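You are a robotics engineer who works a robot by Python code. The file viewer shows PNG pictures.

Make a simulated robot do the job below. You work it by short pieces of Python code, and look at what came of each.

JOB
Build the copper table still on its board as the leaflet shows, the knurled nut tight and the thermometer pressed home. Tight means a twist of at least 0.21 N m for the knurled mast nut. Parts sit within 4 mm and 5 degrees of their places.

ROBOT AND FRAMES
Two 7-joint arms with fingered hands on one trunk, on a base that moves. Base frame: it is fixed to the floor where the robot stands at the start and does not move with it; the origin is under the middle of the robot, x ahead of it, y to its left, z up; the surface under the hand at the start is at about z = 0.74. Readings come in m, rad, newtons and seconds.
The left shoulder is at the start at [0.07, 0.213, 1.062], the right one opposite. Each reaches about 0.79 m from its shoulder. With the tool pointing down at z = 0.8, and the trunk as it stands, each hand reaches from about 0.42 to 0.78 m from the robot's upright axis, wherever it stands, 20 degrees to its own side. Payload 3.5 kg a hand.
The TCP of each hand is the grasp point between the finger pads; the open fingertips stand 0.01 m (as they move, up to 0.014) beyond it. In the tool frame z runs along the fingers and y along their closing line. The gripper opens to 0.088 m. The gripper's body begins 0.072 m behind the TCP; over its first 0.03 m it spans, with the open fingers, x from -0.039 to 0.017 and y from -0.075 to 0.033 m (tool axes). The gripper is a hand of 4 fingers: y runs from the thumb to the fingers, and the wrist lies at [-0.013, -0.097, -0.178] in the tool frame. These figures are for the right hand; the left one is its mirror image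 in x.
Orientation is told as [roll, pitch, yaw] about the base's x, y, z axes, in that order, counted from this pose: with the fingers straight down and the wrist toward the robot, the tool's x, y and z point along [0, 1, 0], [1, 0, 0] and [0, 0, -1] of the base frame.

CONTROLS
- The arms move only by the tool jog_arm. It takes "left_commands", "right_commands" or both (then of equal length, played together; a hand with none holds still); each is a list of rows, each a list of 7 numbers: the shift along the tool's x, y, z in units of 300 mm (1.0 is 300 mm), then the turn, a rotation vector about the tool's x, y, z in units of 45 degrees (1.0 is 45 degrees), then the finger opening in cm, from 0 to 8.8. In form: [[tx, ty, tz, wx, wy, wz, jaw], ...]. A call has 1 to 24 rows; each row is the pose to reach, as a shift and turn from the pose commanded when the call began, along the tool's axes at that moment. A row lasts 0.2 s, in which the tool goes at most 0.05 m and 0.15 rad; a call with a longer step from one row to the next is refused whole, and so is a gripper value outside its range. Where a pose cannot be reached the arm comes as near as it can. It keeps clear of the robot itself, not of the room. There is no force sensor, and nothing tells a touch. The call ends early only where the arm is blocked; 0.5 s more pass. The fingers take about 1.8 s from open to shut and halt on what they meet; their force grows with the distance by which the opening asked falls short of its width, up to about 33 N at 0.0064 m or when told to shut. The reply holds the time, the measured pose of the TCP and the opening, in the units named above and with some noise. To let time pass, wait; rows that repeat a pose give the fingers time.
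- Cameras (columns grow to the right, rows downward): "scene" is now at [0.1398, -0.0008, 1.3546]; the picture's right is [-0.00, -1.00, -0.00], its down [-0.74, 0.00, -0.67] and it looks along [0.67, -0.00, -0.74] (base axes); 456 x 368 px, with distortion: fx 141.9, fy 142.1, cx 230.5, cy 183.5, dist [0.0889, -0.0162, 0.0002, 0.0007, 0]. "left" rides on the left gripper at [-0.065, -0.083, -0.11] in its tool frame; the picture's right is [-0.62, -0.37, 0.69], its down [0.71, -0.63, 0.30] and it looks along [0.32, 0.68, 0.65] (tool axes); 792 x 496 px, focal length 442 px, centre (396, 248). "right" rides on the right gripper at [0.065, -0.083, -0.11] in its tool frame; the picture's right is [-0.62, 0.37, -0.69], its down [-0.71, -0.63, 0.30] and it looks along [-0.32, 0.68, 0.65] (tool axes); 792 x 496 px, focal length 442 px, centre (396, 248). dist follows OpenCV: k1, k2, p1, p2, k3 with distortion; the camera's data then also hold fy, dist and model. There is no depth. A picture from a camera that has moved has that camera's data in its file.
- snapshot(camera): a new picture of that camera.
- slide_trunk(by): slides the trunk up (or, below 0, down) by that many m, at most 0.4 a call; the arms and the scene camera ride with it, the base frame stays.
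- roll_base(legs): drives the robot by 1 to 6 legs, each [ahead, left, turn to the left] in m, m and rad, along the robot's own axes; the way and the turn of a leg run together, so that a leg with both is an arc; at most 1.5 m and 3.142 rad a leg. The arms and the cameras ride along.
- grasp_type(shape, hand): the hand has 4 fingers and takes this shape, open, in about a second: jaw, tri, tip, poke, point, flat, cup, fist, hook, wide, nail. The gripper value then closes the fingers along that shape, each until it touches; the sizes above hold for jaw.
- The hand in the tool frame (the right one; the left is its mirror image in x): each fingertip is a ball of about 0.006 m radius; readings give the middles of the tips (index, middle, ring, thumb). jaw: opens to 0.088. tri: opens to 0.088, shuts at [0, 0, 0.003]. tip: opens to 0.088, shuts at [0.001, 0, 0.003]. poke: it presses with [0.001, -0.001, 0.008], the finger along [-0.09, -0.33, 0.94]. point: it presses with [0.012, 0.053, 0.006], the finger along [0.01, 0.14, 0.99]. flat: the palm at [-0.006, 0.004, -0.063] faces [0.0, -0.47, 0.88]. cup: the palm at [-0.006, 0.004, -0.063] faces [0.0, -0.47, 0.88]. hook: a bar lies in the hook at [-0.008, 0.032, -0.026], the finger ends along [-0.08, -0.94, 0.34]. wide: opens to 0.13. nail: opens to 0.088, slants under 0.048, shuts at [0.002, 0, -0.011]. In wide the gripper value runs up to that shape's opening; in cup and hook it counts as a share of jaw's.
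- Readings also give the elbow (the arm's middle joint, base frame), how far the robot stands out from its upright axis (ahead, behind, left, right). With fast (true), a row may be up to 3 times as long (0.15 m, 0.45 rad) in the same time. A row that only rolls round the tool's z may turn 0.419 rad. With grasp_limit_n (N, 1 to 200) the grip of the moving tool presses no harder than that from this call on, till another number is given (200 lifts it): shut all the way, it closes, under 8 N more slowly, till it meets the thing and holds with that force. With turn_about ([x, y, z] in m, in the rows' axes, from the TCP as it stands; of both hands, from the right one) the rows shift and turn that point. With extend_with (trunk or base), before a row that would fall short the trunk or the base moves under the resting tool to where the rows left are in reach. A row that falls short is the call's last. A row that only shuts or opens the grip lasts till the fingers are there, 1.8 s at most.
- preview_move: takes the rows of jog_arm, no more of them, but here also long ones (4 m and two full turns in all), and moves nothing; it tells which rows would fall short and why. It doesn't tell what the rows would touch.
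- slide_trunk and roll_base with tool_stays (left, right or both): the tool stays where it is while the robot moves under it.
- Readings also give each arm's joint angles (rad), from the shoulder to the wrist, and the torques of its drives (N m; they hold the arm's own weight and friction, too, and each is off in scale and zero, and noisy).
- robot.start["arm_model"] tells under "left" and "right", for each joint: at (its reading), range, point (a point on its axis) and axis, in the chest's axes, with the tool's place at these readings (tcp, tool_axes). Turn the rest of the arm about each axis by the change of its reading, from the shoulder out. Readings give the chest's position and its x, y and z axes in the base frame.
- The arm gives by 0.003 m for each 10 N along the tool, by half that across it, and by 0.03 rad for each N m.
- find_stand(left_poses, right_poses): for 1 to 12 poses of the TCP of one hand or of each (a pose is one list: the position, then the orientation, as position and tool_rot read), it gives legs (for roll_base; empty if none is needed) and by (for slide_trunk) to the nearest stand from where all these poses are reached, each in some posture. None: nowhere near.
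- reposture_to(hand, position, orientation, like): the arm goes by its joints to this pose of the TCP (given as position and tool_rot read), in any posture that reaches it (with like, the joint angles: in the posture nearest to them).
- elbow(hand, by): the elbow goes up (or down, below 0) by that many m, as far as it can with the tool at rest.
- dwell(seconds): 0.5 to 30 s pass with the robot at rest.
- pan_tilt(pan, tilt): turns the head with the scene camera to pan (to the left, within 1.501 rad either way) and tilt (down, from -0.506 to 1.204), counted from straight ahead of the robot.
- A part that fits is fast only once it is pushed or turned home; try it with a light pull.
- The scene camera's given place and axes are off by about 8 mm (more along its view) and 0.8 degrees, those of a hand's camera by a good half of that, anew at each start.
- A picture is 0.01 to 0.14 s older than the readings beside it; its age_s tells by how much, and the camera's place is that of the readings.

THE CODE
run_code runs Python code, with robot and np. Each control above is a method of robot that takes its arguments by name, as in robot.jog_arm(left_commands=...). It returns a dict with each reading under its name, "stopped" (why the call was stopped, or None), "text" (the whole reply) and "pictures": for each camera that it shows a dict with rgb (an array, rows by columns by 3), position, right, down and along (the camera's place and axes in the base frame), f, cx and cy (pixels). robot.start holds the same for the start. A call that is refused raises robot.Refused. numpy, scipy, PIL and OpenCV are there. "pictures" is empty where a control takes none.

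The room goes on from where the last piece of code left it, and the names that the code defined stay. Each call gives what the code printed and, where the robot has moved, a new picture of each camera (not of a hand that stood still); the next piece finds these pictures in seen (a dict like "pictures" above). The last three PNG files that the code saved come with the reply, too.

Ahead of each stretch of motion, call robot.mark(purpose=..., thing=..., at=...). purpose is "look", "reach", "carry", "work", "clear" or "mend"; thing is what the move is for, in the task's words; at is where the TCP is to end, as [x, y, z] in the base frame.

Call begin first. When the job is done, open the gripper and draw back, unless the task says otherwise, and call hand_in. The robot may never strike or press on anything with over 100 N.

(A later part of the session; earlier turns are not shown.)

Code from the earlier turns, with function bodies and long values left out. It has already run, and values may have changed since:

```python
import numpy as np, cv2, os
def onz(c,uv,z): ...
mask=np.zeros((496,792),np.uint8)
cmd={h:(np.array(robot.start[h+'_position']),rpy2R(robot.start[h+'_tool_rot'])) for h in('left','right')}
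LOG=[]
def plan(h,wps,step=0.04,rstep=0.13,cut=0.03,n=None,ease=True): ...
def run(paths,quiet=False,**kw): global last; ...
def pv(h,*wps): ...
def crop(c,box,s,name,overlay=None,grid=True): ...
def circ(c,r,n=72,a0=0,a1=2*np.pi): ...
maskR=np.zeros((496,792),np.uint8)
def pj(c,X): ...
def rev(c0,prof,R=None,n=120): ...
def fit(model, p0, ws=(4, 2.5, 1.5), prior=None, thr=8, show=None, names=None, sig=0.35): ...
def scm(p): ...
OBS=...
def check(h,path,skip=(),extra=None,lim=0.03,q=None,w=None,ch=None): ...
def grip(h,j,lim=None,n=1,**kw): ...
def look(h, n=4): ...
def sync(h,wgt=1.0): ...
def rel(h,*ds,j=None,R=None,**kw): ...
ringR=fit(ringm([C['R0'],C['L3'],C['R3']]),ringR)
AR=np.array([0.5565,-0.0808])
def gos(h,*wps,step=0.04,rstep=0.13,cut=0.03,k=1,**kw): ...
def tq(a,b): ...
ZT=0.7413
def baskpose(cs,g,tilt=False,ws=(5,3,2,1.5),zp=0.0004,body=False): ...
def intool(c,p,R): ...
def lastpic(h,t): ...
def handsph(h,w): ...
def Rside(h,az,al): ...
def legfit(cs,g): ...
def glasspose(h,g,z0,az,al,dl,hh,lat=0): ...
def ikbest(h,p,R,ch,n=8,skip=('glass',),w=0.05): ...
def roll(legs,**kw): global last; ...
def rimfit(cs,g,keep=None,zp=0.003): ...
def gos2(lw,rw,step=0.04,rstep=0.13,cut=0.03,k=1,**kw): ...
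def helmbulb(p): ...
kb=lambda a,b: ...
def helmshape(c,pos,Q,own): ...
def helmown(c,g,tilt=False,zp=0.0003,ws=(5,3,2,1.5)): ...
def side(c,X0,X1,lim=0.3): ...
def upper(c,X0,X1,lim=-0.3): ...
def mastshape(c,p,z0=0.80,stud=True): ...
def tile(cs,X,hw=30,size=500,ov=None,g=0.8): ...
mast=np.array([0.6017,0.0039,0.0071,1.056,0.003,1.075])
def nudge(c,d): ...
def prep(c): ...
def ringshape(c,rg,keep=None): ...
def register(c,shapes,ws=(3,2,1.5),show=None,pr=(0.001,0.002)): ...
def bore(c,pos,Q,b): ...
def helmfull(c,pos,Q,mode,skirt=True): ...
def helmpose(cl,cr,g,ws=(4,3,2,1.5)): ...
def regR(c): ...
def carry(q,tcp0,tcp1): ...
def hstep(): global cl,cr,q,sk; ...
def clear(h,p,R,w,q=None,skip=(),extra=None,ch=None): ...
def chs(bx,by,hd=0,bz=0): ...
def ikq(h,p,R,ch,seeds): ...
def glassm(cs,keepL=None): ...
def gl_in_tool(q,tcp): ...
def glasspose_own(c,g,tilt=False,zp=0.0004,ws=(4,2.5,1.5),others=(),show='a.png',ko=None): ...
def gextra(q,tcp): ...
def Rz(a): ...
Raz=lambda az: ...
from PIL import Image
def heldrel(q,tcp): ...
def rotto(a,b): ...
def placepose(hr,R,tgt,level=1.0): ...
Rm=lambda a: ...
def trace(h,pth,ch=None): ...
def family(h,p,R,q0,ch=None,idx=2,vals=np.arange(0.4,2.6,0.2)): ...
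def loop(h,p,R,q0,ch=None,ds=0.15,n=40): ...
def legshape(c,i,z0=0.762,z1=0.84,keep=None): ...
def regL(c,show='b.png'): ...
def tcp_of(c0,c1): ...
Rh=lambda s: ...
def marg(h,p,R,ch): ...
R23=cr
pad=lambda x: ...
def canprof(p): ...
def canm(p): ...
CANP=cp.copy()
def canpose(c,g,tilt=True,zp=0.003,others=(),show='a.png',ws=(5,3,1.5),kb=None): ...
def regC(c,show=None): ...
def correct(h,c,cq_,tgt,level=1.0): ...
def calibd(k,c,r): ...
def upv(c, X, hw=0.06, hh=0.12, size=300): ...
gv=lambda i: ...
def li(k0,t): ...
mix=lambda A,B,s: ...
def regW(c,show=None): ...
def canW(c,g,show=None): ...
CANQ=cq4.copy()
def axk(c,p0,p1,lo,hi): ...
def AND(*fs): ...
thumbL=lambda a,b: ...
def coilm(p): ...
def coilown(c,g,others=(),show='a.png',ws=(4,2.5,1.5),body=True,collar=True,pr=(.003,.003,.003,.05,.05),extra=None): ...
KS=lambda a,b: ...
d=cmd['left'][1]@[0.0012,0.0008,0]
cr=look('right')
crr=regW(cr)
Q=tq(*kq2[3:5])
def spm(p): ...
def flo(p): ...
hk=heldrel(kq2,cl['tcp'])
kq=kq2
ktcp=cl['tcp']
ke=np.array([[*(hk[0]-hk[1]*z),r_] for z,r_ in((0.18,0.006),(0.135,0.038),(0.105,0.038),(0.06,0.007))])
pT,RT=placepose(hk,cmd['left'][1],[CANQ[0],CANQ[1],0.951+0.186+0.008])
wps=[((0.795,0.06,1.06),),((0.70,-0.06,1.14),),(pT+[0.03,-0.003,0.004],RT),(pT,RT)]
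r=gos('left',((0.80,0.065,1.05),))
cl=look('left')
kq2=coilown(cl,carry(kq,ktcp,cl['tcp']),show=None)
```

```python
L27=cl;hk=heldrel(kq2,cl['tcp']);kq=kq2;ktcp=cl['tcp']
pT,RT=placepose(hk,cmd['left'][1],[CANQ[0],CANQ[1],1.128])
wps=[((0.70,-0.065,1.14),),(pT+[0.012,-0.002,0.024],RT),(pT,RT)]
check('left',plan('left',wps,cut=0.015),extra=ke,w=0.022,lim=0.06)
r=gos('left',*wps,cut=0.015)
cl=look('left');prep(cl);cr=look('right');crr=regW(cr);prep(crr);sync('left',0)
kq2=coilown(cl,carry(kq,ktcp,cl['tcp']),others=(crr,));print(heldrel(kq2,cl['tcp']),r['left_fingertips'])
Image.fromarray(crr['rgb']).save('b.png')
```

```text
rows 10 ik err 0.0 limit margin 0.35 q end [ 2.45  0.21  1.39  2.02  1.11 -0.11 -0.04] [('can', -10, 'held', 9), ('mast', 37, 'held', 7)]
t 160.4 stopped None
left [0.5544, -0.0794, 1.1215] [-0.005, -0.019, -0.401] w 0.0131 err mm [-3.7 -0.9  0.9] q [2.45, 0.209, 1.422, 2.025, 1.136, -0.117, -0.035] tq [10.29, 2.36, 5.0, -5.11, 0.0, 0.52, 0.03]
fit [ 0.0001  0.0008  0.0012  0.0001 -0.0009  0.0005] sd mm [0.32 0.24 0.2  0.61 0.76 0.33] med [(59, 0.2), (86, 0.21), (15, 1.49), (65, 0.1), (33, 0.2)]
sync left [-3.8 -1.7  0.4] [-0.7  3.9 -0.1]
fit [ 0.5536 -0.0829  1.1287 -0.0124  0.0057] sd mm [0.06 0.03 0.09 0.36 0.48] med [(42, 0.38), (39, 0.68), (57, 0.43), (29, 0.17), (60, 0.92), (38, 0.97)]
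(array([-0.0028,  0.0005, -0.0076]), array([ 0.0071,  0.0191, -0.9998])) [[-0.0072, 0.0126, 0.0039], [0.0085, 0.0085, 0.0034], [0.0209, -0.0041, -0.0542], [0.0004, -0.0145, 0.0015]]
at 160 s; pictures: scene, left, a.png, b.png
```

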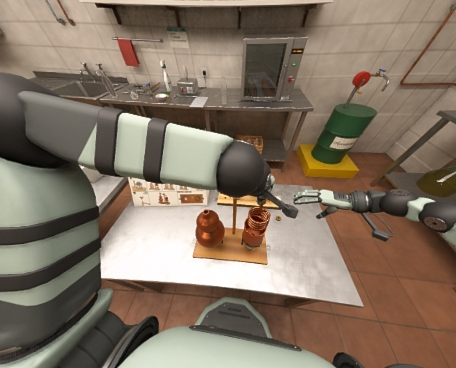

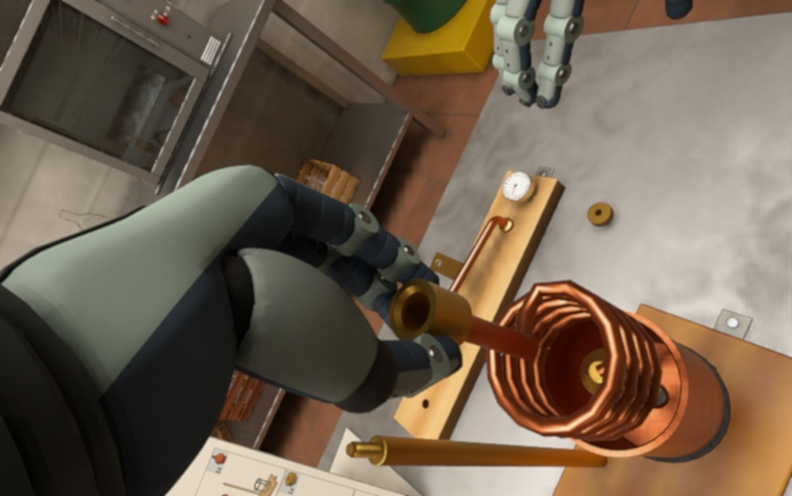

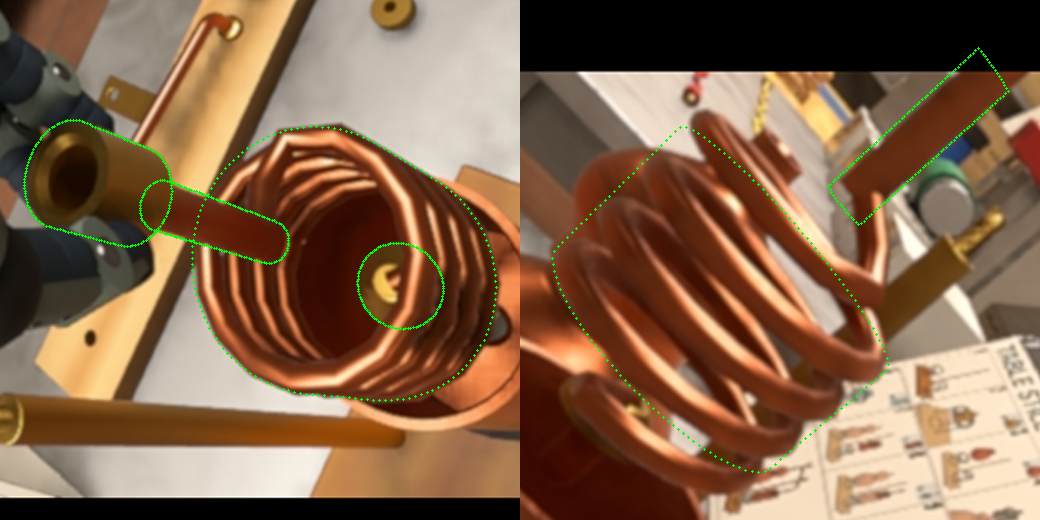

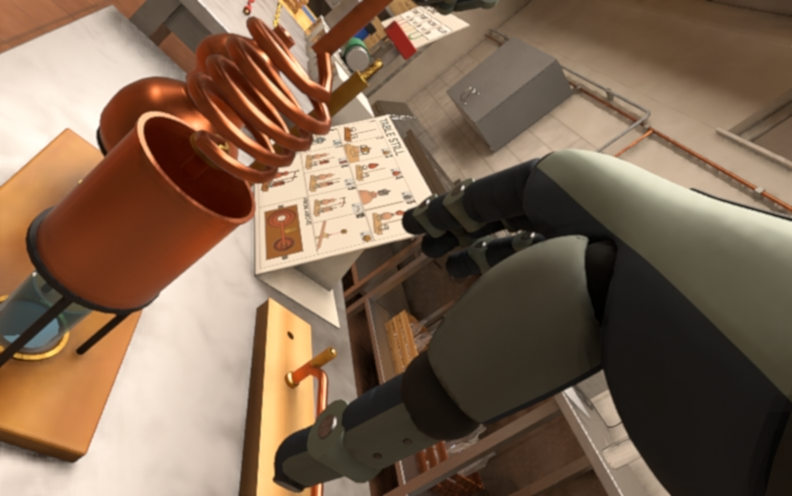

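```python
def regK(c,show=None):
    Qc=tq(*CANQ[3:5])
    return register(c,lambda c:ringshape(c,ringR,lambda a,b:(b[:,0]>0.3))[:1]+mastshape(c,mast,0.83)+[(c,rev(CANQ[:3],[(0.1018,0.0433),(0.1045,0.0433)],Qc),lambda a,b:(b@[0.5,0.86]>0.5)),(c,rev(CANQ[:3],[(CANP[4],0.0400)],Qc),lambda a,b:(b@[0.6,0.8]>0.6))],show=show,pr=(0.002,0.003))
clr=regK(cl,'a.png');prep(clr)
print('shift',(onz(cl,pj(clr,[*AR,0.95])[0],0.95)-[*AR,0.95])*1e3)
def offs(q):
    Q=tq(*q[3:5]);return [((q[:3]-Q[:,2]*z)[:2]-CANQ[:2])*1e3 for z in(0,0.12,0.187)]
k1=coilown(clr,kq2,show=None);print(offs(k1))
k2=coilown(clr,kq2,others=(crr,),show=None);print(offs(k2))
Q=tq(*k2[3:5])
crop(crr,(140,0,400,240),4,'b.png',[rev(k2[:3],[(-0.1656,0.0139)],Q,40),(rev(k2[:3],[(-0.187,0.0046),(-0.175,0.0046)],Q,12),(255,255,0)),(rev(k2[:3],[(-0.08,0.0057),(-0.05,0.0057)],Q,16),(255,255,0))]);
```

```text
fit [ 0.0008 -0.0007  0.0009 -0.0025 -0.0039 -0.0008] sd mm [0.14 0.13 0.16 0.33 0.48 0.3 ] med [(58, 0.15), (130, 0.15), (19, 1.32), (48, 0.2), (41, 0.31)]
shift [-0.7947  0.1009  0.    ]
fit [ 0.5536 -0.0833  1.1286 -0.0108  0.0007] sd mm [0.14 0.03 0.17 0.36 0.67] med [(43, 0.43), (40, 0.83), (58, 0.4), (29, 0.15)]
[array([-3.5549, -1.9818]), array([-3.64  , -3.2721]), array([-3.6876, -3.9925])]
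fit [ 0.5539 -0.0833  1.1283 -0.0102  0.003 ] sd mm [0.04 0.03 0.08 0.35 0.47] med [(42, 0.36), (40, 0.74), (58, 0.41), (29, 0.24), (59, 0.43), (35, 0.88)]
[array([-3.1758, -2.0012]), array([-3.5363, -3.227 ]), array([-3.7377, -3.9114])]
at 160 s; pictures: a.png, b.png
```

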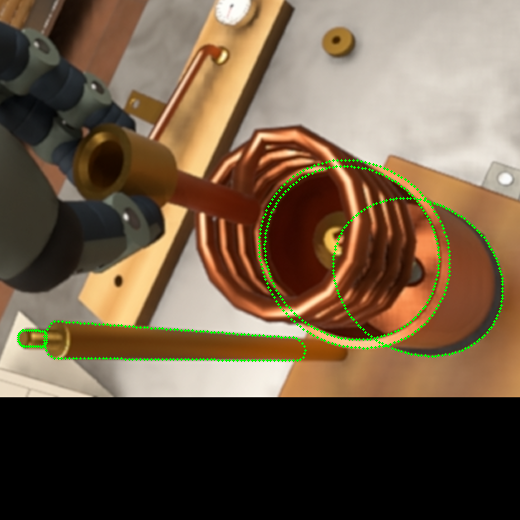

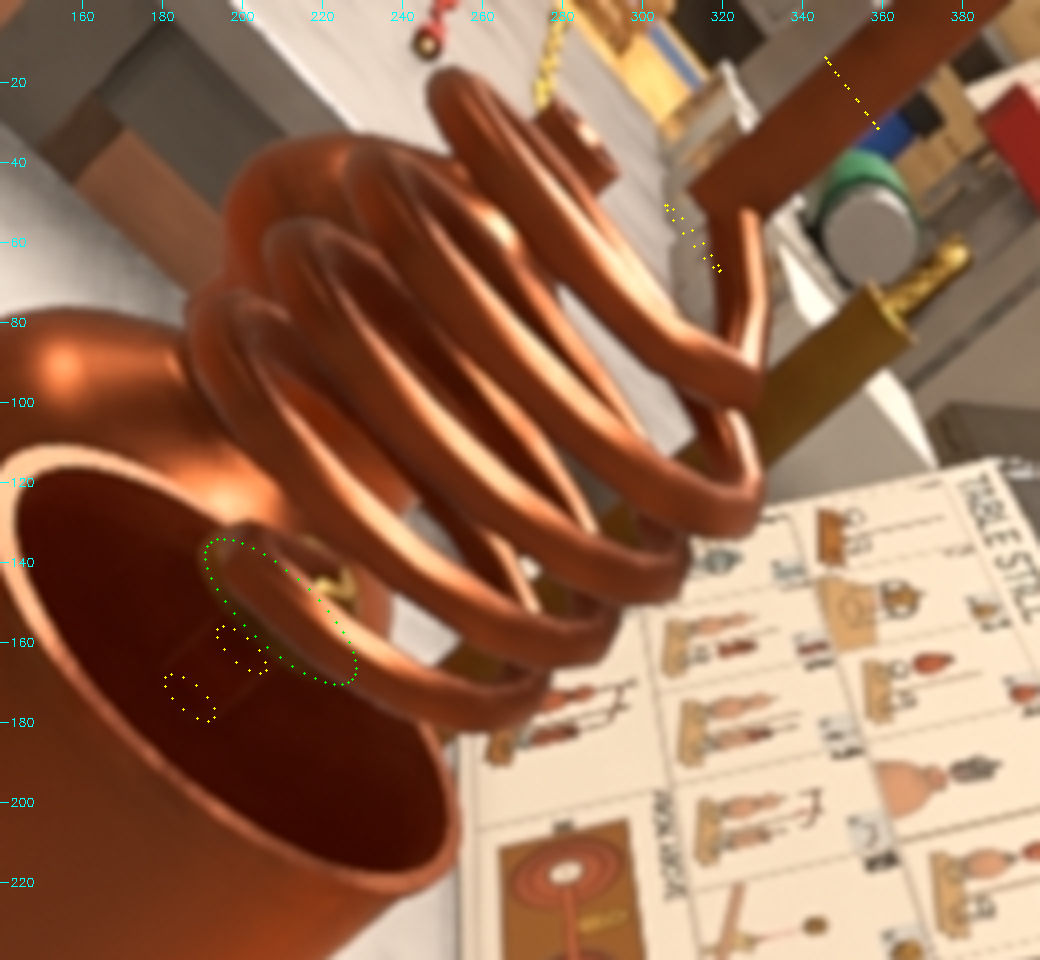

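```python
p1,R1=correct('left',cl,k2,[CANQ[0],CANQ[1],1.113]);p0=cmd['left'][0];print((p1-p0)*1e3)
r=run({'left':[(np.r_[p1[:2],p0[2]-0.003],R1,0),(p1+[0,0,0.005],R1,0),(p1,R1,0)]})
kq=k2;ktcp=cl['tcp'];cl=look('left');cr=look('right');crr=regW(cr);prep(crr);clr=regK(cl);prep(clr);sync('left',0)
k2=coilown(clr,carry(kq,ktcp,cl['tcp']),others=(crr,));print(offs(k2))
```

```text
[  3.1976   2.0753 -15.2896]
t 161.2 stopped None
left [0.5595, -0.0762, 1.107] [0.005, -0.021, -0.398] w 0.0131 err mm [-1.8  0.2  1.7] q [2.428, 0.202, 1.393, 2.044, 1.124, -0.07, -0.031] tq [9.63, 2.5, 4.74, -4.48, -0.07, 0.74, 0.02]
fit [-0.0002  0.0007  0.0015 -0.0003 -0.0011  0.0005] sd mm [0.32 0.24 0.22 0.61 0.75 0.33] med [(60, 0.23), (99, 0.19), (14, 1.3), (65, 0.09), (33, 0.16)]
fit [ 0.0012 -0.0008  0.0019 -0.0032 -0.0033  0.0009] sd mm [0.13 0.11 0.14 0.32 0.46 0.29] med [(58, 0.16), (131, 0.15), (19, 1.44), (44, 0.18), (42, 0.45)]
sync left [-2.7 -0.5  0.7] [-0.5  0.1  1.4]
fit [ 0.5588 -0.0801  1.1122  0.012  -0.0001] sd mm [0.06 0.04 0.09 0.56 0.68] med [(40, 0.31), (24, 1.05), (27, 1.54), (19, 0.64), (58, 0.89), (24, 0.8)]
[array([1.6822, 1.2701]), array([1.6994, 2.7055]), array([1.709 , 3.5069])]
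at 161 s; pictures: scene, left, a.png
```

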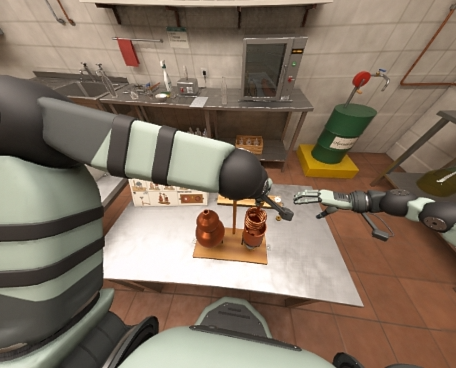

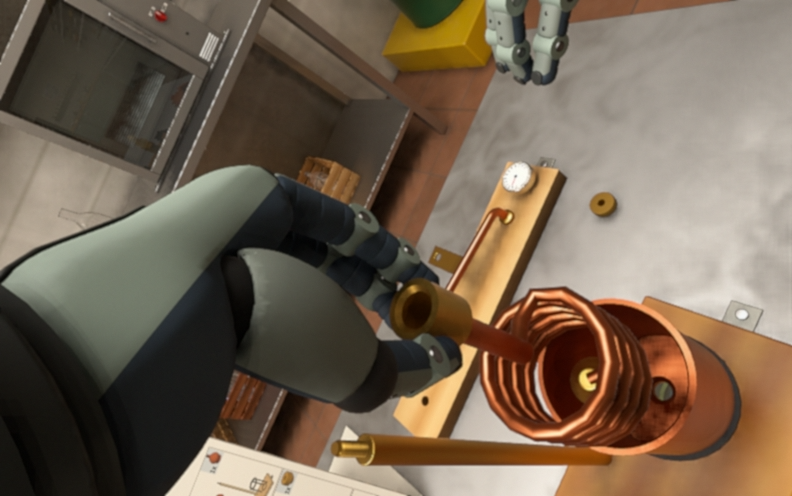

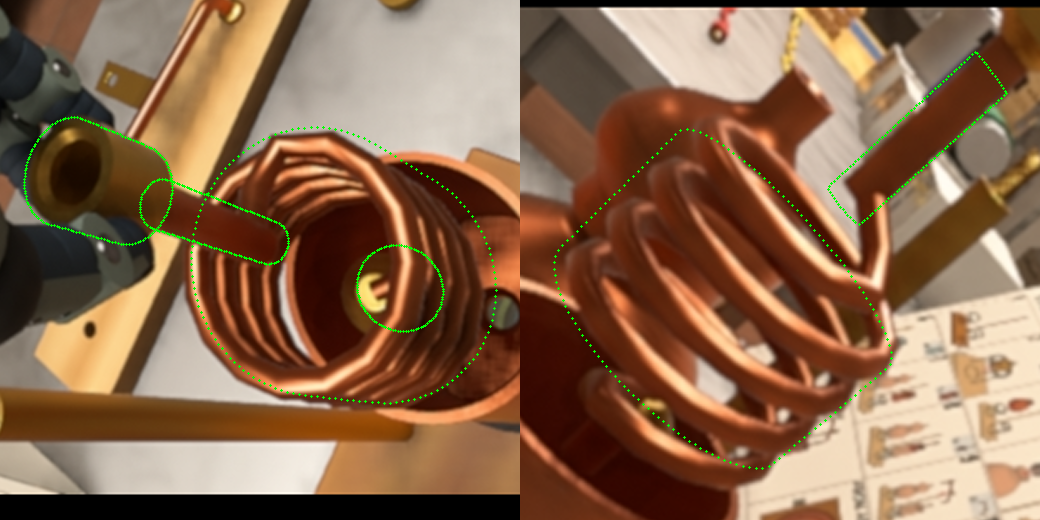

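```python
ims=[]
for i in range(4):
    c=robot.snapshot(camera='left');ims.append(c['pictures']['left']['rgb'][260:470,460:700]);print(c.get('t'),c['pictures']['left'].get('age_s'))
Image.fromarray(np.hstack(ims)).resize((240*4*2,420)).save('b.png')
cl=look('left');cr=look('right');crr=regW(cr);prep(crr);clr=regK(cl);prep(clr)
k3=coilown(clr,k2,others=(crr,),ws=(10,7,4,2.5,1.5));print(offs(k3))
```

```text
None 0.035
None 0.035
None 0.035
None 0.035
fit [-0.0001  0.0006  0.0015 -0.0003 -0.0011  0.0005] sd mm [0.32 0.24 0.23 0.61 0.74 0.33] med [(59, 0.23), (98, 0.18), (14, 1.45), (65, 0.1), (33, 0.12)]
fit [ 0.0012 -0.0008  0.0019 -0.0031 -0.0034  0.0009] sd mm [0.13 0.11 0.15 0.32 0.46 0.29] med [(58, 0.18), (131, 0.15), (19, 1.45), (44, 0.16), (41, 0.44)]
fit [ 0.5575 -0.0808  1.1135  0.0442 -0.0265] sd mm [0.05 0.03 0.08 0.35 0.42] med [(37, 0.24), (42, 0.88), (57, 0.48), (32, 0.12), (65, 0.64), (33, 1.23)]
[array([0.3556, 0.5112]), array([3.5389, 5.817 ]), array([5.3163, 8.7794])]
at 161 s; pictures: b.png, a.png
```

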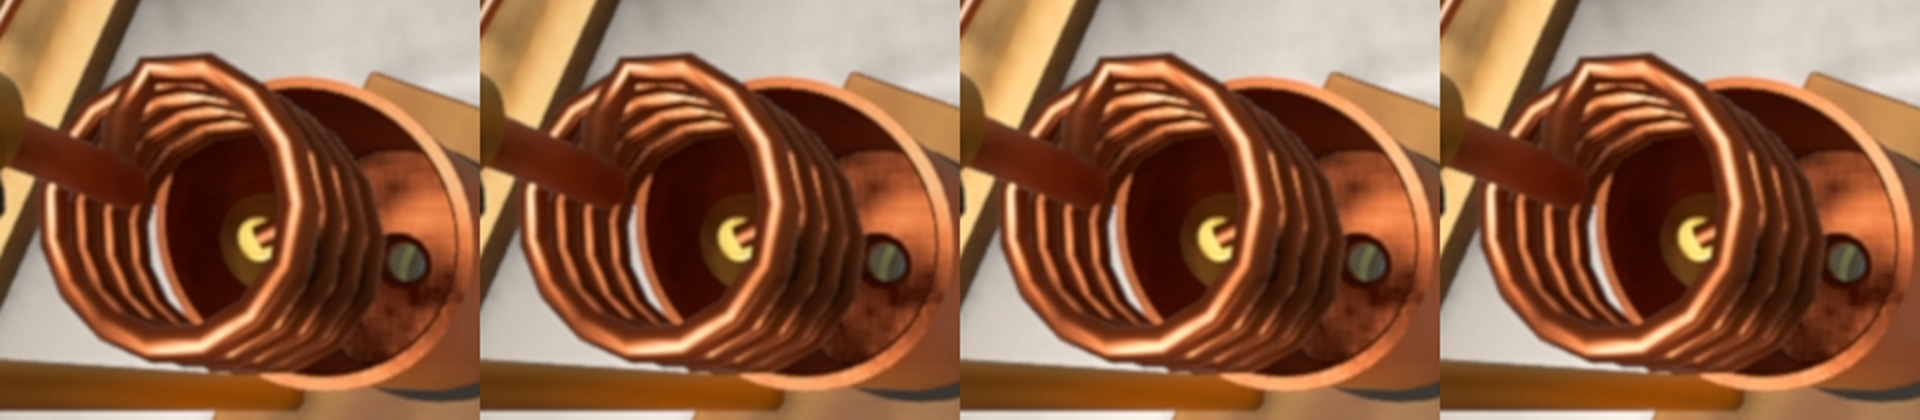

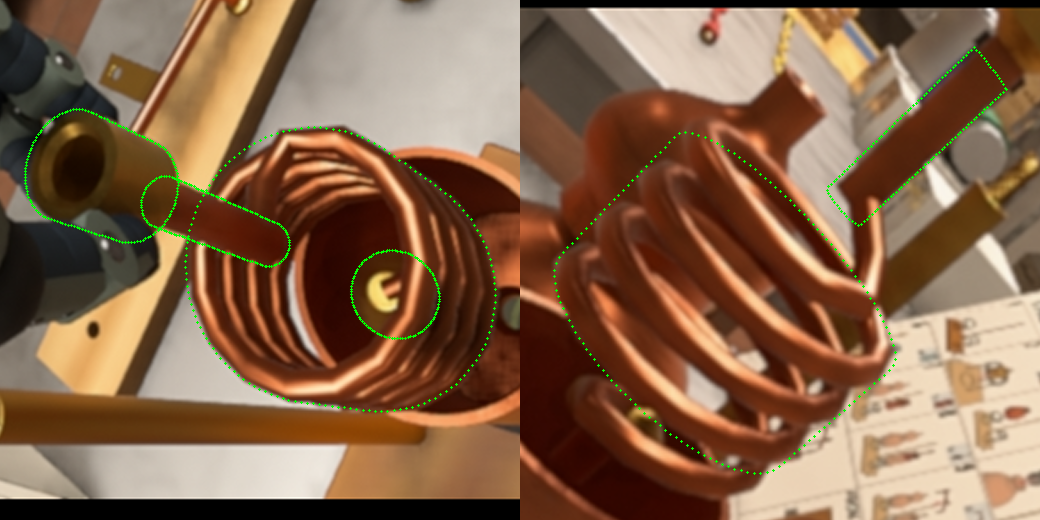

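```python
r=robot.dwell(seconds=0.5);last=r
cl=look('left');cr=look('right');crr=regW(cr);prep(crr);clr=regK(cl);prep(clr)
k4=coilown(clr,k3,others=(crr,),ws=(10,7,4,2.5,1.5));print(offs(k4),r['t'],r['left_fingertips'])
crop(crr,(140,0,400,240),4,'b.png');
```

```text
fit [-0.0002  0.0006  0.0014 -0.0004 -0.0008  0.0004] sd mm [0.31 0.24 0.19 0.6  0.75 0.33] med [(60, 0.24), (96, 0.2), (15, 1.77), (65, 0.11), (33, 0.17)]
fit [ 0.0011 -0.0005  0.0018 -0.0021 -0.0034 -0.0002] sd mm [0.13 0.11 0.15 0.32 0.45 0.28] med [(58, 0.12), (131, 0.16), (19, 1.11), (44, 0.19), (42, 0.23)]
fit [ 0.5577 -0.0809  1.1134  0.0262 -0.0078] sd mm [0.05 0.03 0.08 0.35 0.46] med [(38, 0.22), (42, 0.78), (58, 0.42), (32, 0.25), (63, 0.67), (36, 1.05)]
[array([0.6111, 0.4592]), array([1.5491, 3.5977]), array([2.0727, 5.35  ])] 161.7 [[-0.009, 0.012, 0.0047], [0.0081, 0.008, 0.0026], [0.0209, -0.0041, -0.0542], [0.0004, -0.0145, 0.0015]]
at 162 s; pictures: scene, a.png, b.png
```

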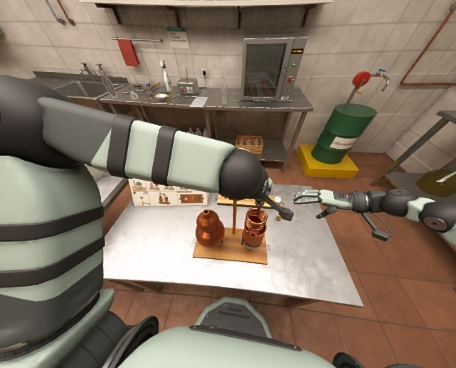

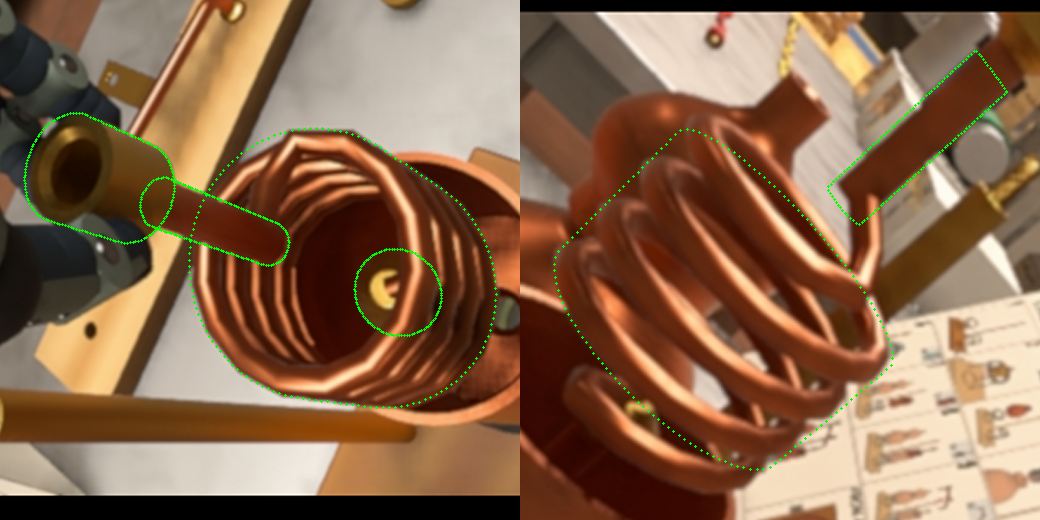

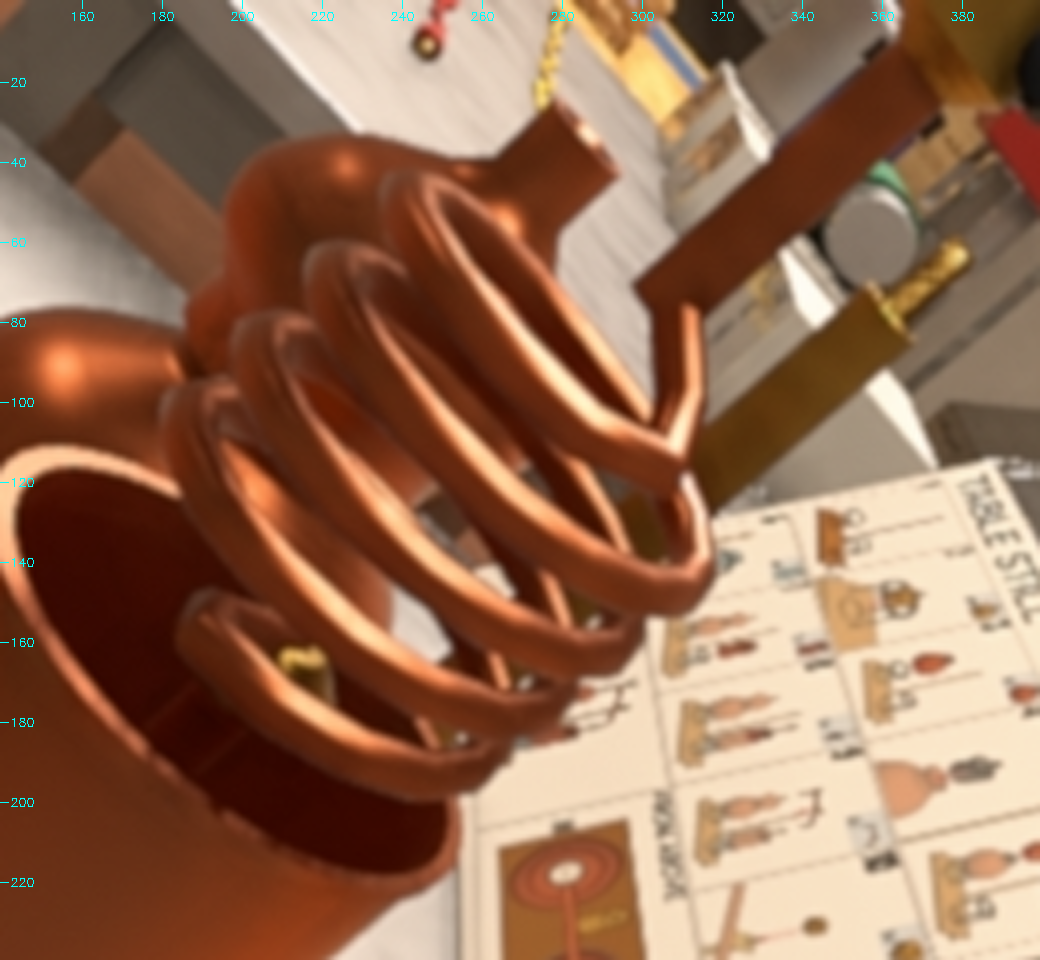

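```python
for s in(2.0,0.5):
    r=robot.dwell(seconds=s);last=r
    cl=look('left');cr=look('right');crr=nudge(cr,np.array([-0.0002,0.0006,0.0014,-0.0004,-0.0008,0.0004]));prep(crr);clr=regK(cl);prep(clr)
    k4=coilown(clr,k4,others=(crr,),ws=(10,7,4,2.5,1.5));print(offs(k4),r['t'],r['left_fingertips'])
```

```text
fit [ 0.0012 -0.0008  0.0019 -0.003  -0.0035  0.0004] sd mm [0.14 0.11 0.14 0.31 0.47 0.29] med [(58, 0.14), (131, 0.11), (19, 1.55), (45, 0.21), (41, 0.46)]
fit [ 0.5582 -0.0815  1.1129  0.0361 -0.0078] sd mm [0.05 0.03 0.08 0.33 0.45] med [(38, 0.19), (42, 0.87), (58, 0.43), (31, 0.21), (64, 0.82), (35, 0.96)]
[array([ 1.0683, -0.1817]), array([2.0089, 4.1525]), array([2.534 , 6.5723])] 163.7 [[-0.0061, 0.0128, 0.0042], [0.0081, 0.008, 0.0026], [0.0209, -0.0041, -0.0542], [-0.0007, -0.0155, 0.002]]
fit [ 0.0012 -0.0008  0.0019 -0.0031 -0.0036  0.0005] sd mm [0.13 0.11 0.14 0.31 0.45 0.29] med [(58, 0.15), (131, 0.1), (19, 1.54), (45, 0.17), (40, 0.31)]
fit [ 0.5578 -0.0814  1.1131  0.032  -0.0114] sd mm [0.05 0.03 0.08 0.35 0.43] med [(39, 0.37), (42, 0.74), (58, 0.52), (32, 0.19), (62, 0.48), (34, 0.99)]
[array([ 0.6909, -0.091 ]), array([2.0557, 3.7439]), array([2.8177, 5.885 ])] 164.2 [[-0.0085, 0.0119, 0.0039], [0.0073, 0.0087, 0.0029], [0.0209, -0.0041, -0.0542], [0.0007, -0.0154, 0.002]]
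at 164 s; pictures: scene, a.png
```

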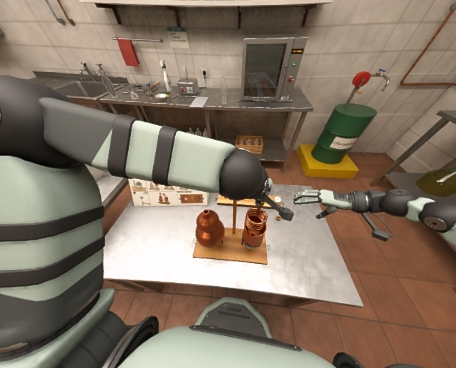

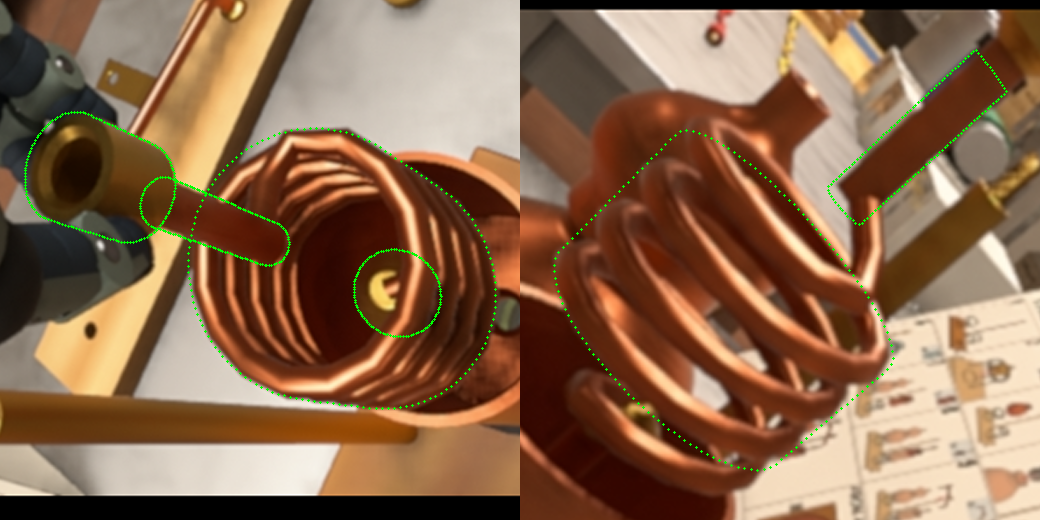

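```python
d=np.array([-0.0020,-0.0049,0])
rows=[d*s for s in(0.25,0.5,0.75,1.0)]+[d+[0,0,-z] for z in(0.003,0.010,0.021,0.034,0.047,0.057,0.062,0.063)]
r=rel('left',*rows)
kq=k4;ktcp=cl['tcp'];cl=look('left');cr=look('right');crr=regW(cr);prep(crr);sync('left',0)
Image.fromarray(crr['rgb']).save('b.png')
```

```text
t 167.0 stopped None
left [0.5593, -0.0808, 1.0418] [0.005, -0.021, -0.398] w 0.0127 err mm [ 0.   0.5 -0.5] q [2.302, 0.138, 1.318, 2.114, 1.094, 0.127, 0.047] tq [10.38, 2.24, 5.09, -3.84, 0.03, 0.69, 0.09]
fit [ 0.0003  0.0006  0.0005  0.0003 -0.0004  0.0003] sd mm [0.39 0.25 0.39 0.7  0.74 0.35] med [(60, 0.19), (116, 0.17), (2, 1.44), (65, 0.13), (33, 0.25)]
sync left [ 0.4 -0.2 -0.9] [ 0.1 -0.   0.9]
at 167 s; pictures: scene, left, b.png
```

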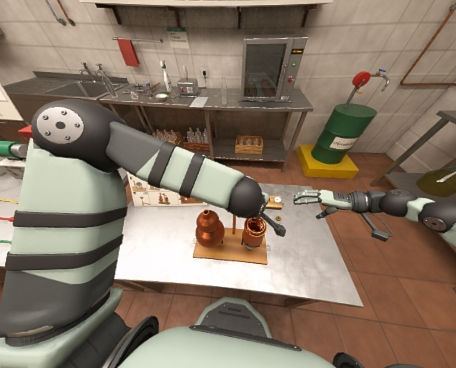

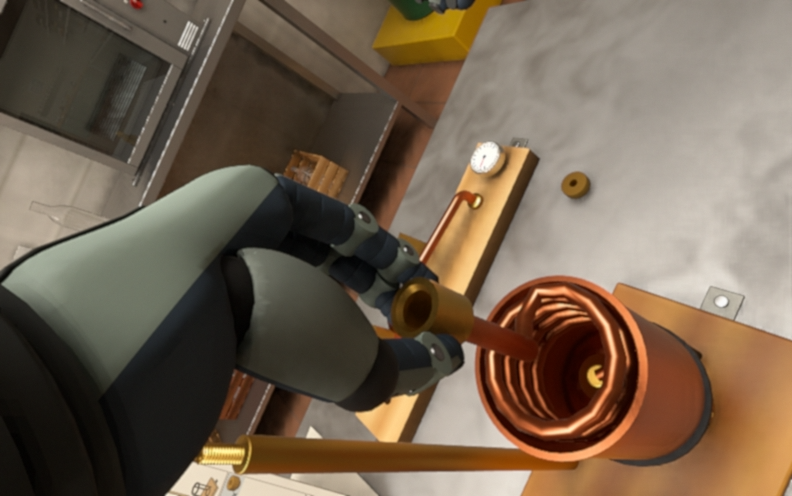

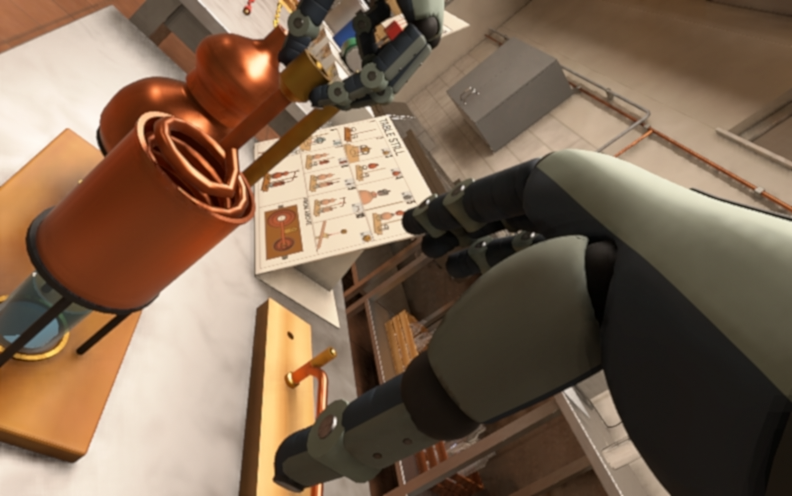

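```python
clr0=clr
capk=lambda a,b:b[:,0]<0.2
cpp=fit(lambda p:[(clr0,rev(k4[:3],[(-p[0],p[1])],tq(*k4[3:5]),48),capk)],[0.160,0.006],ws=(4,2,1.5),prior=[.01,.003],thr=8,show='c.png')
def regK2(c,show=None):
    Qc=tq(*CANQ[3:5])
    return register(c,lambda c:ringshape(c,ringR,lambda a,b:(b[:,0]>0.3))[:1]+mastshape(c,mast,0.87)+[(c,rev(CANQ[:3],[(0.1018,0.0433),(0.1045,0.0433)],Qc),lambda a,b:(b[:,0]<0.2)&(np.abs(a[:,1]-330)>25)&(a[:,1]<435)),(c,rev(CANQ[:3],[(CANP[4],0.0400)],Qc),lambda a,b:(b[:,0]>0.5))],show=show,pr=(0.002,0.003))
clr=regK2(cl,'b.png');prep(clr)
capx=lambda c:(lambda top,Q:[(c,rev(top,[(-cpp[0],cpp[1])],Q,48),capk)])
k5=coilown(clr,carry(kq,ktcp,cl['tcp']),others=(crr,),ws=(6,4,2.5,1.5),body=False,collar=False,extra=capx(clr));print(offs(k5))
```

```text
fit [0.1597 0.0062] sd mm [0.29 0.09] med [(17, 0.18)]
fit [-0.     -0.001  -0.0008 -0.0032 -0.0011  0.0005] sd mm [0.09 0.08 0.09 0.33 0.33 0.28] med [(59, 0.16), (129, 0.25), (24, 1.8), (48, 0.1), (53, 0.12)]
fit [ 0.5569 -0.0858  1.0514  0.0231 -0.0037] sd mm [0.07 0.03 0.09 0.47 0.65] med [(42, 0.38), (43, 0.93), (55, 0.39), (17, 0.08)]
[array([-0.2078, -4.465 ]), array([ 0.2309, -1.6887]), array([ 0.4758, -0.1385])]
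at 167 s; pictures: c.png, b.png, a.png
```

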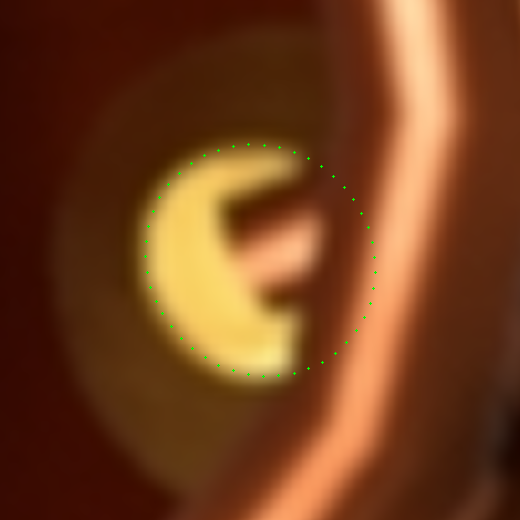

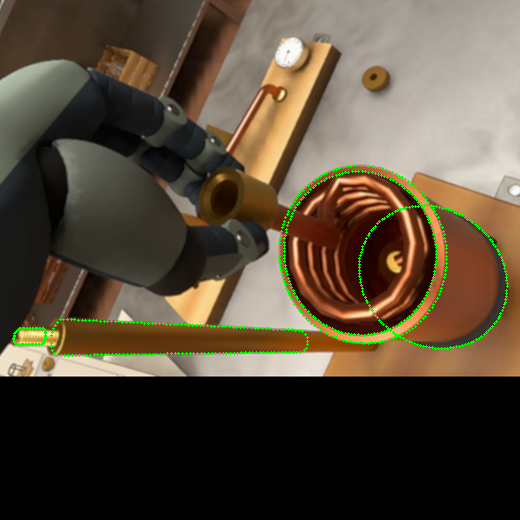

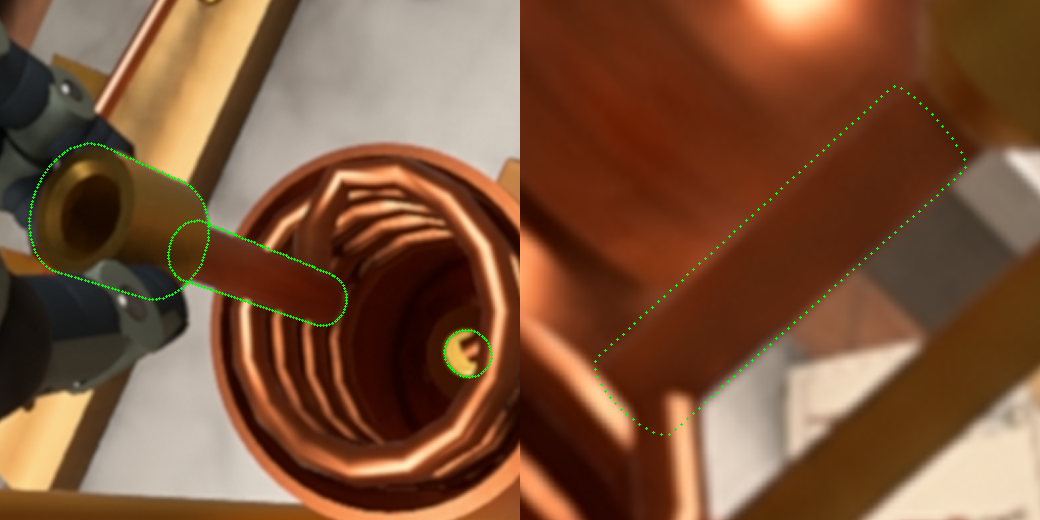

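```python
r=rel('left',(0,0,-0.004),(0,0.0002,-0.011),(0,0.001,-0.017),(0,0.0025,-0.022),(0,0.004,-0.026),(0,0.0044,-0.0275))
kq=k5;ktcp=cl['tcp'];cl=look('left');cr=look('right');crr=regW(cr);prep(crr);sync('left',0)
clr=regK2(cl);prep(clr)
g=carry(kq,ktcp,cl['tcp']);g[3:]=0
k6=coilown(clr,g,others=(crr,),ws=(6,4,2.5,1.5),body=False,collar=False,extra=capx(clr));print(offs(k6),heldrel(k6,tcp_of(cl,clr)))
Image.fromarray(crr['rgb']).save('b.png')
```

```text
t 168.7 stopped None
left [0.56, -0.0763, 1.0151] [0.005, -0.021, -0.398] w 0.0127 err mm [0.7 0.6 0.3] q [2.255, 0.126, 1.269, 2.143, 1.072, 0.209, 0.065] tq [10.28, 2.02, 5.26, -3.68, 0.06, 0.55, -0.02]
fit [ 0.0003  0.0008  0.001   0.0002 -0.0012  0.0009] sd mm [0.31 0.23 0.19 0.6  0.75 0.33] med [(60, 0.21), (95, 0.25), (10, 0.7), (66, 0.11), (33, 0.17)]
sync left [-0.9  0.1  0.2] [-1.1 -0.7  0.8]
fit [-0.0003 -0.0014  0.0003 -0.0043 -0.0009  0.0015] sd mm [0.08 0.08 0.08 0.38 0.33 0.29] med [(57, 0.25), (123, 0.13), (48, 0.08), (53, 0.12)]
fit [ 0.5573 -0.0809  1.0236  0.0019  0.0007] sd mm [0.06 0.03 0.08 0.5  0.61] med [(44, 0.43), (45, 0.3), (57, 0.44), (17, 0.17)]
[array([0.1528, 0.46  ]), array([0.0722, 0.6906]), array([0.0272, 0.8193])] (array([-0.0039, -0.0001, -0.0081]), array([ 0.0071,  0.0207, -0.9998]))
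at 169 s; pictures: scene, left, a.png, b.png
```

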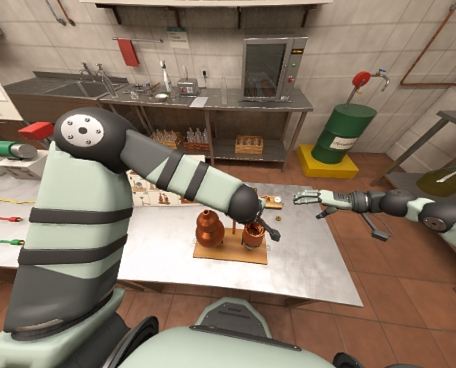

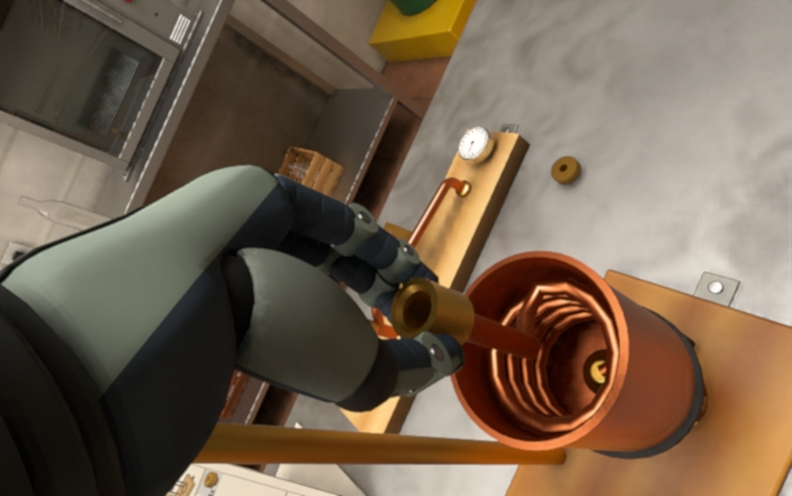

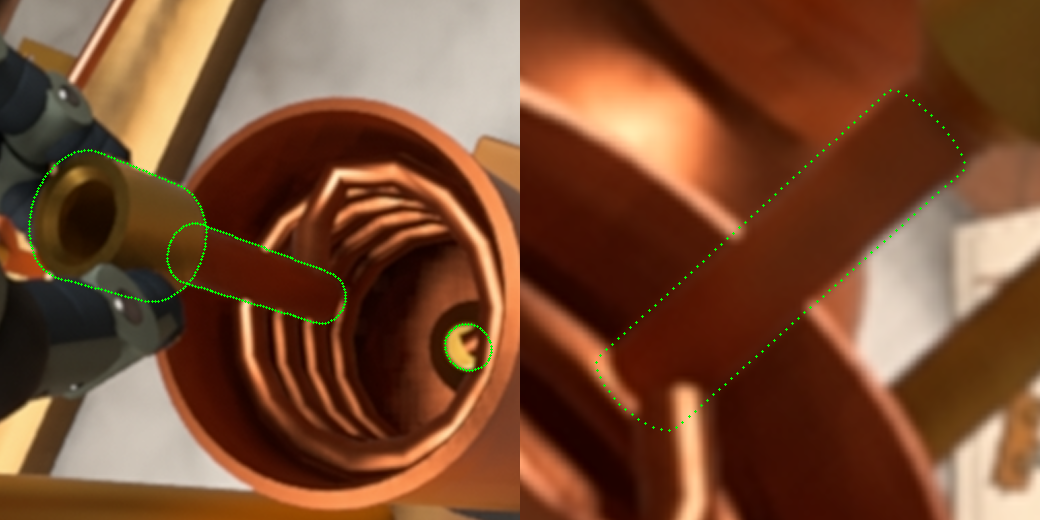

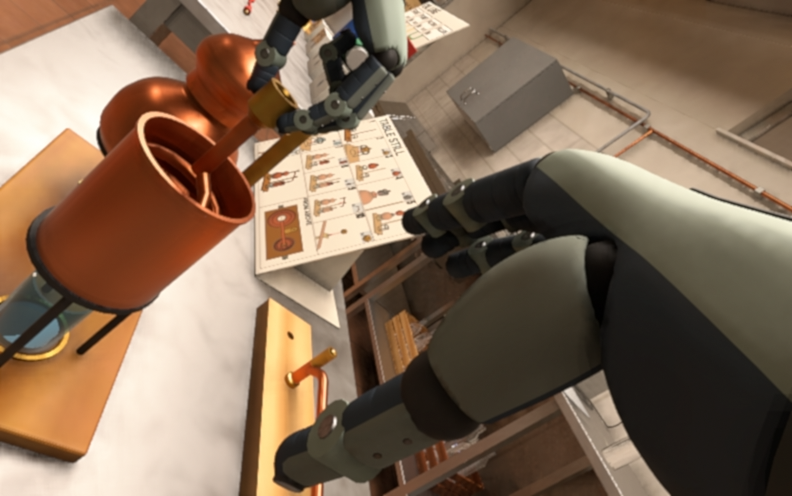

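```python
r=rel('left',(0,-0.0003,-0.003),(0,-0.0004,-0.0052))
kq=k6;ktcp=cl['tcp'];cl=look('left');cr=look('right');crr=regW(cr);prep(crr);sync('left',0)
clr=regK2(cl);prep(clr)
k7=coilown(clr,carry(kq,ktcp,cl['tcp']),others=(crr,),ws=(6,4,2.5,1.5),body=False,collar=False,extra=capx(clr),show=None);print(offs(k7),heldrel(k7,tcp_of(cl,clr)))
```

```text
t 169.5 stopped None
left [0.5582, -0.0776, 1.0127] [0.006, -0.025, -0.399] w 0.0125 err mm [-1.1 -0.3  3.1] q [2.25, 0.119, 1.264, 2.14, 1.07, 0.22, 0.07] tq [8.4, 1.18, 3.3, -2.81, -0.03, -0.11, -0.04]
fit [ 0.001   0.0013 -0.0002  0.001  -0.0012  0.0015] sd mm [0.38 0.25 0.35 0.68 0.75 0.36] med [(58, 0.17), (85, 0.23), (9, 0.98), (65, 0.13), (33, 0.22)]
sync left [-1.3 -0.9  3. ] [-1.7 -3.6  0.6]
fit [-0.0009 -0.0008 -0.0001 -0.0017 -0.0005 -0.001 ] sd mm [0.08 0.07 0.09 0.33 0.34 0.29] med [(60, 0.24), (121, 0.14), (44, 0.07), (53, 0.22)]
fit [ 0.557  -0.0816  1.0231  0.0058 -0.0016] sd mm [0.05 0.03 0.08 0.51 0.6 ] med [(42, 0.35), (45, 0.53), (55, 0.45), (17, 0.15)]
[array([-0.156 , -0.2945]), array([0.0412, 0.3982]), array([0.1513, 0.7849])] (array([-0.0037, -0.    , -0.0095]), array([ 0.0004,  0.0252, -0.9997]))
at 169 s; pictures: scene
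```

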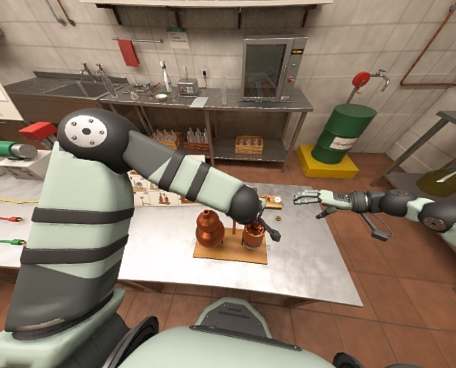

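```python
COILQ=k7.copy()
OBS['coiltop']=(AR[0],AR[1],0,0.011,0.95,1.023)
PV=[]
for i,(k,c,r) in enumerate(LOG):
    if k=='scene': continue
    try: d=calibd(k,c,r)
    except Exception as e: continue
    X=np.array([[0.8133,0.003,0.835],[0.82,-0.182,0.77],[0.817,-0.09,0.81]]);u=pj(d,X);z=(X-d['position'])@d['along'];m=mask if k=='left' else maskR
    ok=[(z[j]>0) and 0<=u[j,0]<791 and 0<=u[j,1]<495 and not m[int(u[j,1]),int(u[j,0])] for j in range(3)]
    if sum(ok)>=3 and (not PV or min(np.linalg.norm(p[1]['position']-d['position']) for p in PV)>0.03): PV.append((i,d));print(i,k,r.get('t'),d['position'].round(2),z.round(2))
def planev(c,X,e1,e2,hw,hh,s=4000):
    W,H=int(2*hw*s),int(2*hh*s);a,b=np.meshgrid(np.linspace(-hw,hw,W),np.linspace(hh,-hh,H));P=np.array(X)+a[...,None]*np.array(e1)+b[...,None]*np.array(e2)
    uv=pj(c,P.reshape(-1,3)).reshape(H,W,2).astype(np.float32);return cv2.remap(c['rgb'],uv[...,0],uv[...,1],cv2.INTER_CUBIC)
ey=np.array([np.sin(0.034),-np.cos(0.034),0]);ex=np.array([np.cos(0.034),np.sin(0.034),0])
T=[]
for i,d in PV:
    t=planev(d,[0.8166,-0.09,0.80],ey,[0,0,1],0.12,0.05,2400);cv2.putText(t,str(i),(5,20),0,0.6,(0,255,0),2);T.append(t)
while len(T)%3: T.append(T[0]*0)
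Image.fromarray(np.vstack([np.hstack(T[i:i+3]) for i in range(0,len(T),3)])).save('a.png')
```

```text
13 left 9.4 [0.48 0.4  1.06] [0.57 0.73 0.65]
61 left 56.5 [0.53 0.4  1.06] [0.53 0.69 0.61]
81 left 85.8 [0.44 0.09 1.16] [0.5  0.56 0.52]
93 left 94.0 [0.65 0.23 0.91] [0.27 0.43 0.35]
95 left 95.4 [0.64 0.2  0.89] [0.24 0.4  0.32]
102 left 112.8 [0.22 0.   0.96] [0.51 0.61 0.56]
104 right 121.4 [ 0.44 -0.49  1.12] [0.68 0.58 0.63]
123 left 151.8 [0.71 0.05 1.08] [0.24 0.28 0.25]
128 left 157.7 [0.69 0.04 1.17] [0.31 0.35 0.32]
129 left 160.4 [ 0.45 -0.1   1.24] [0.54 0.58 0.56]
at 169 s; pictures: a.png
```

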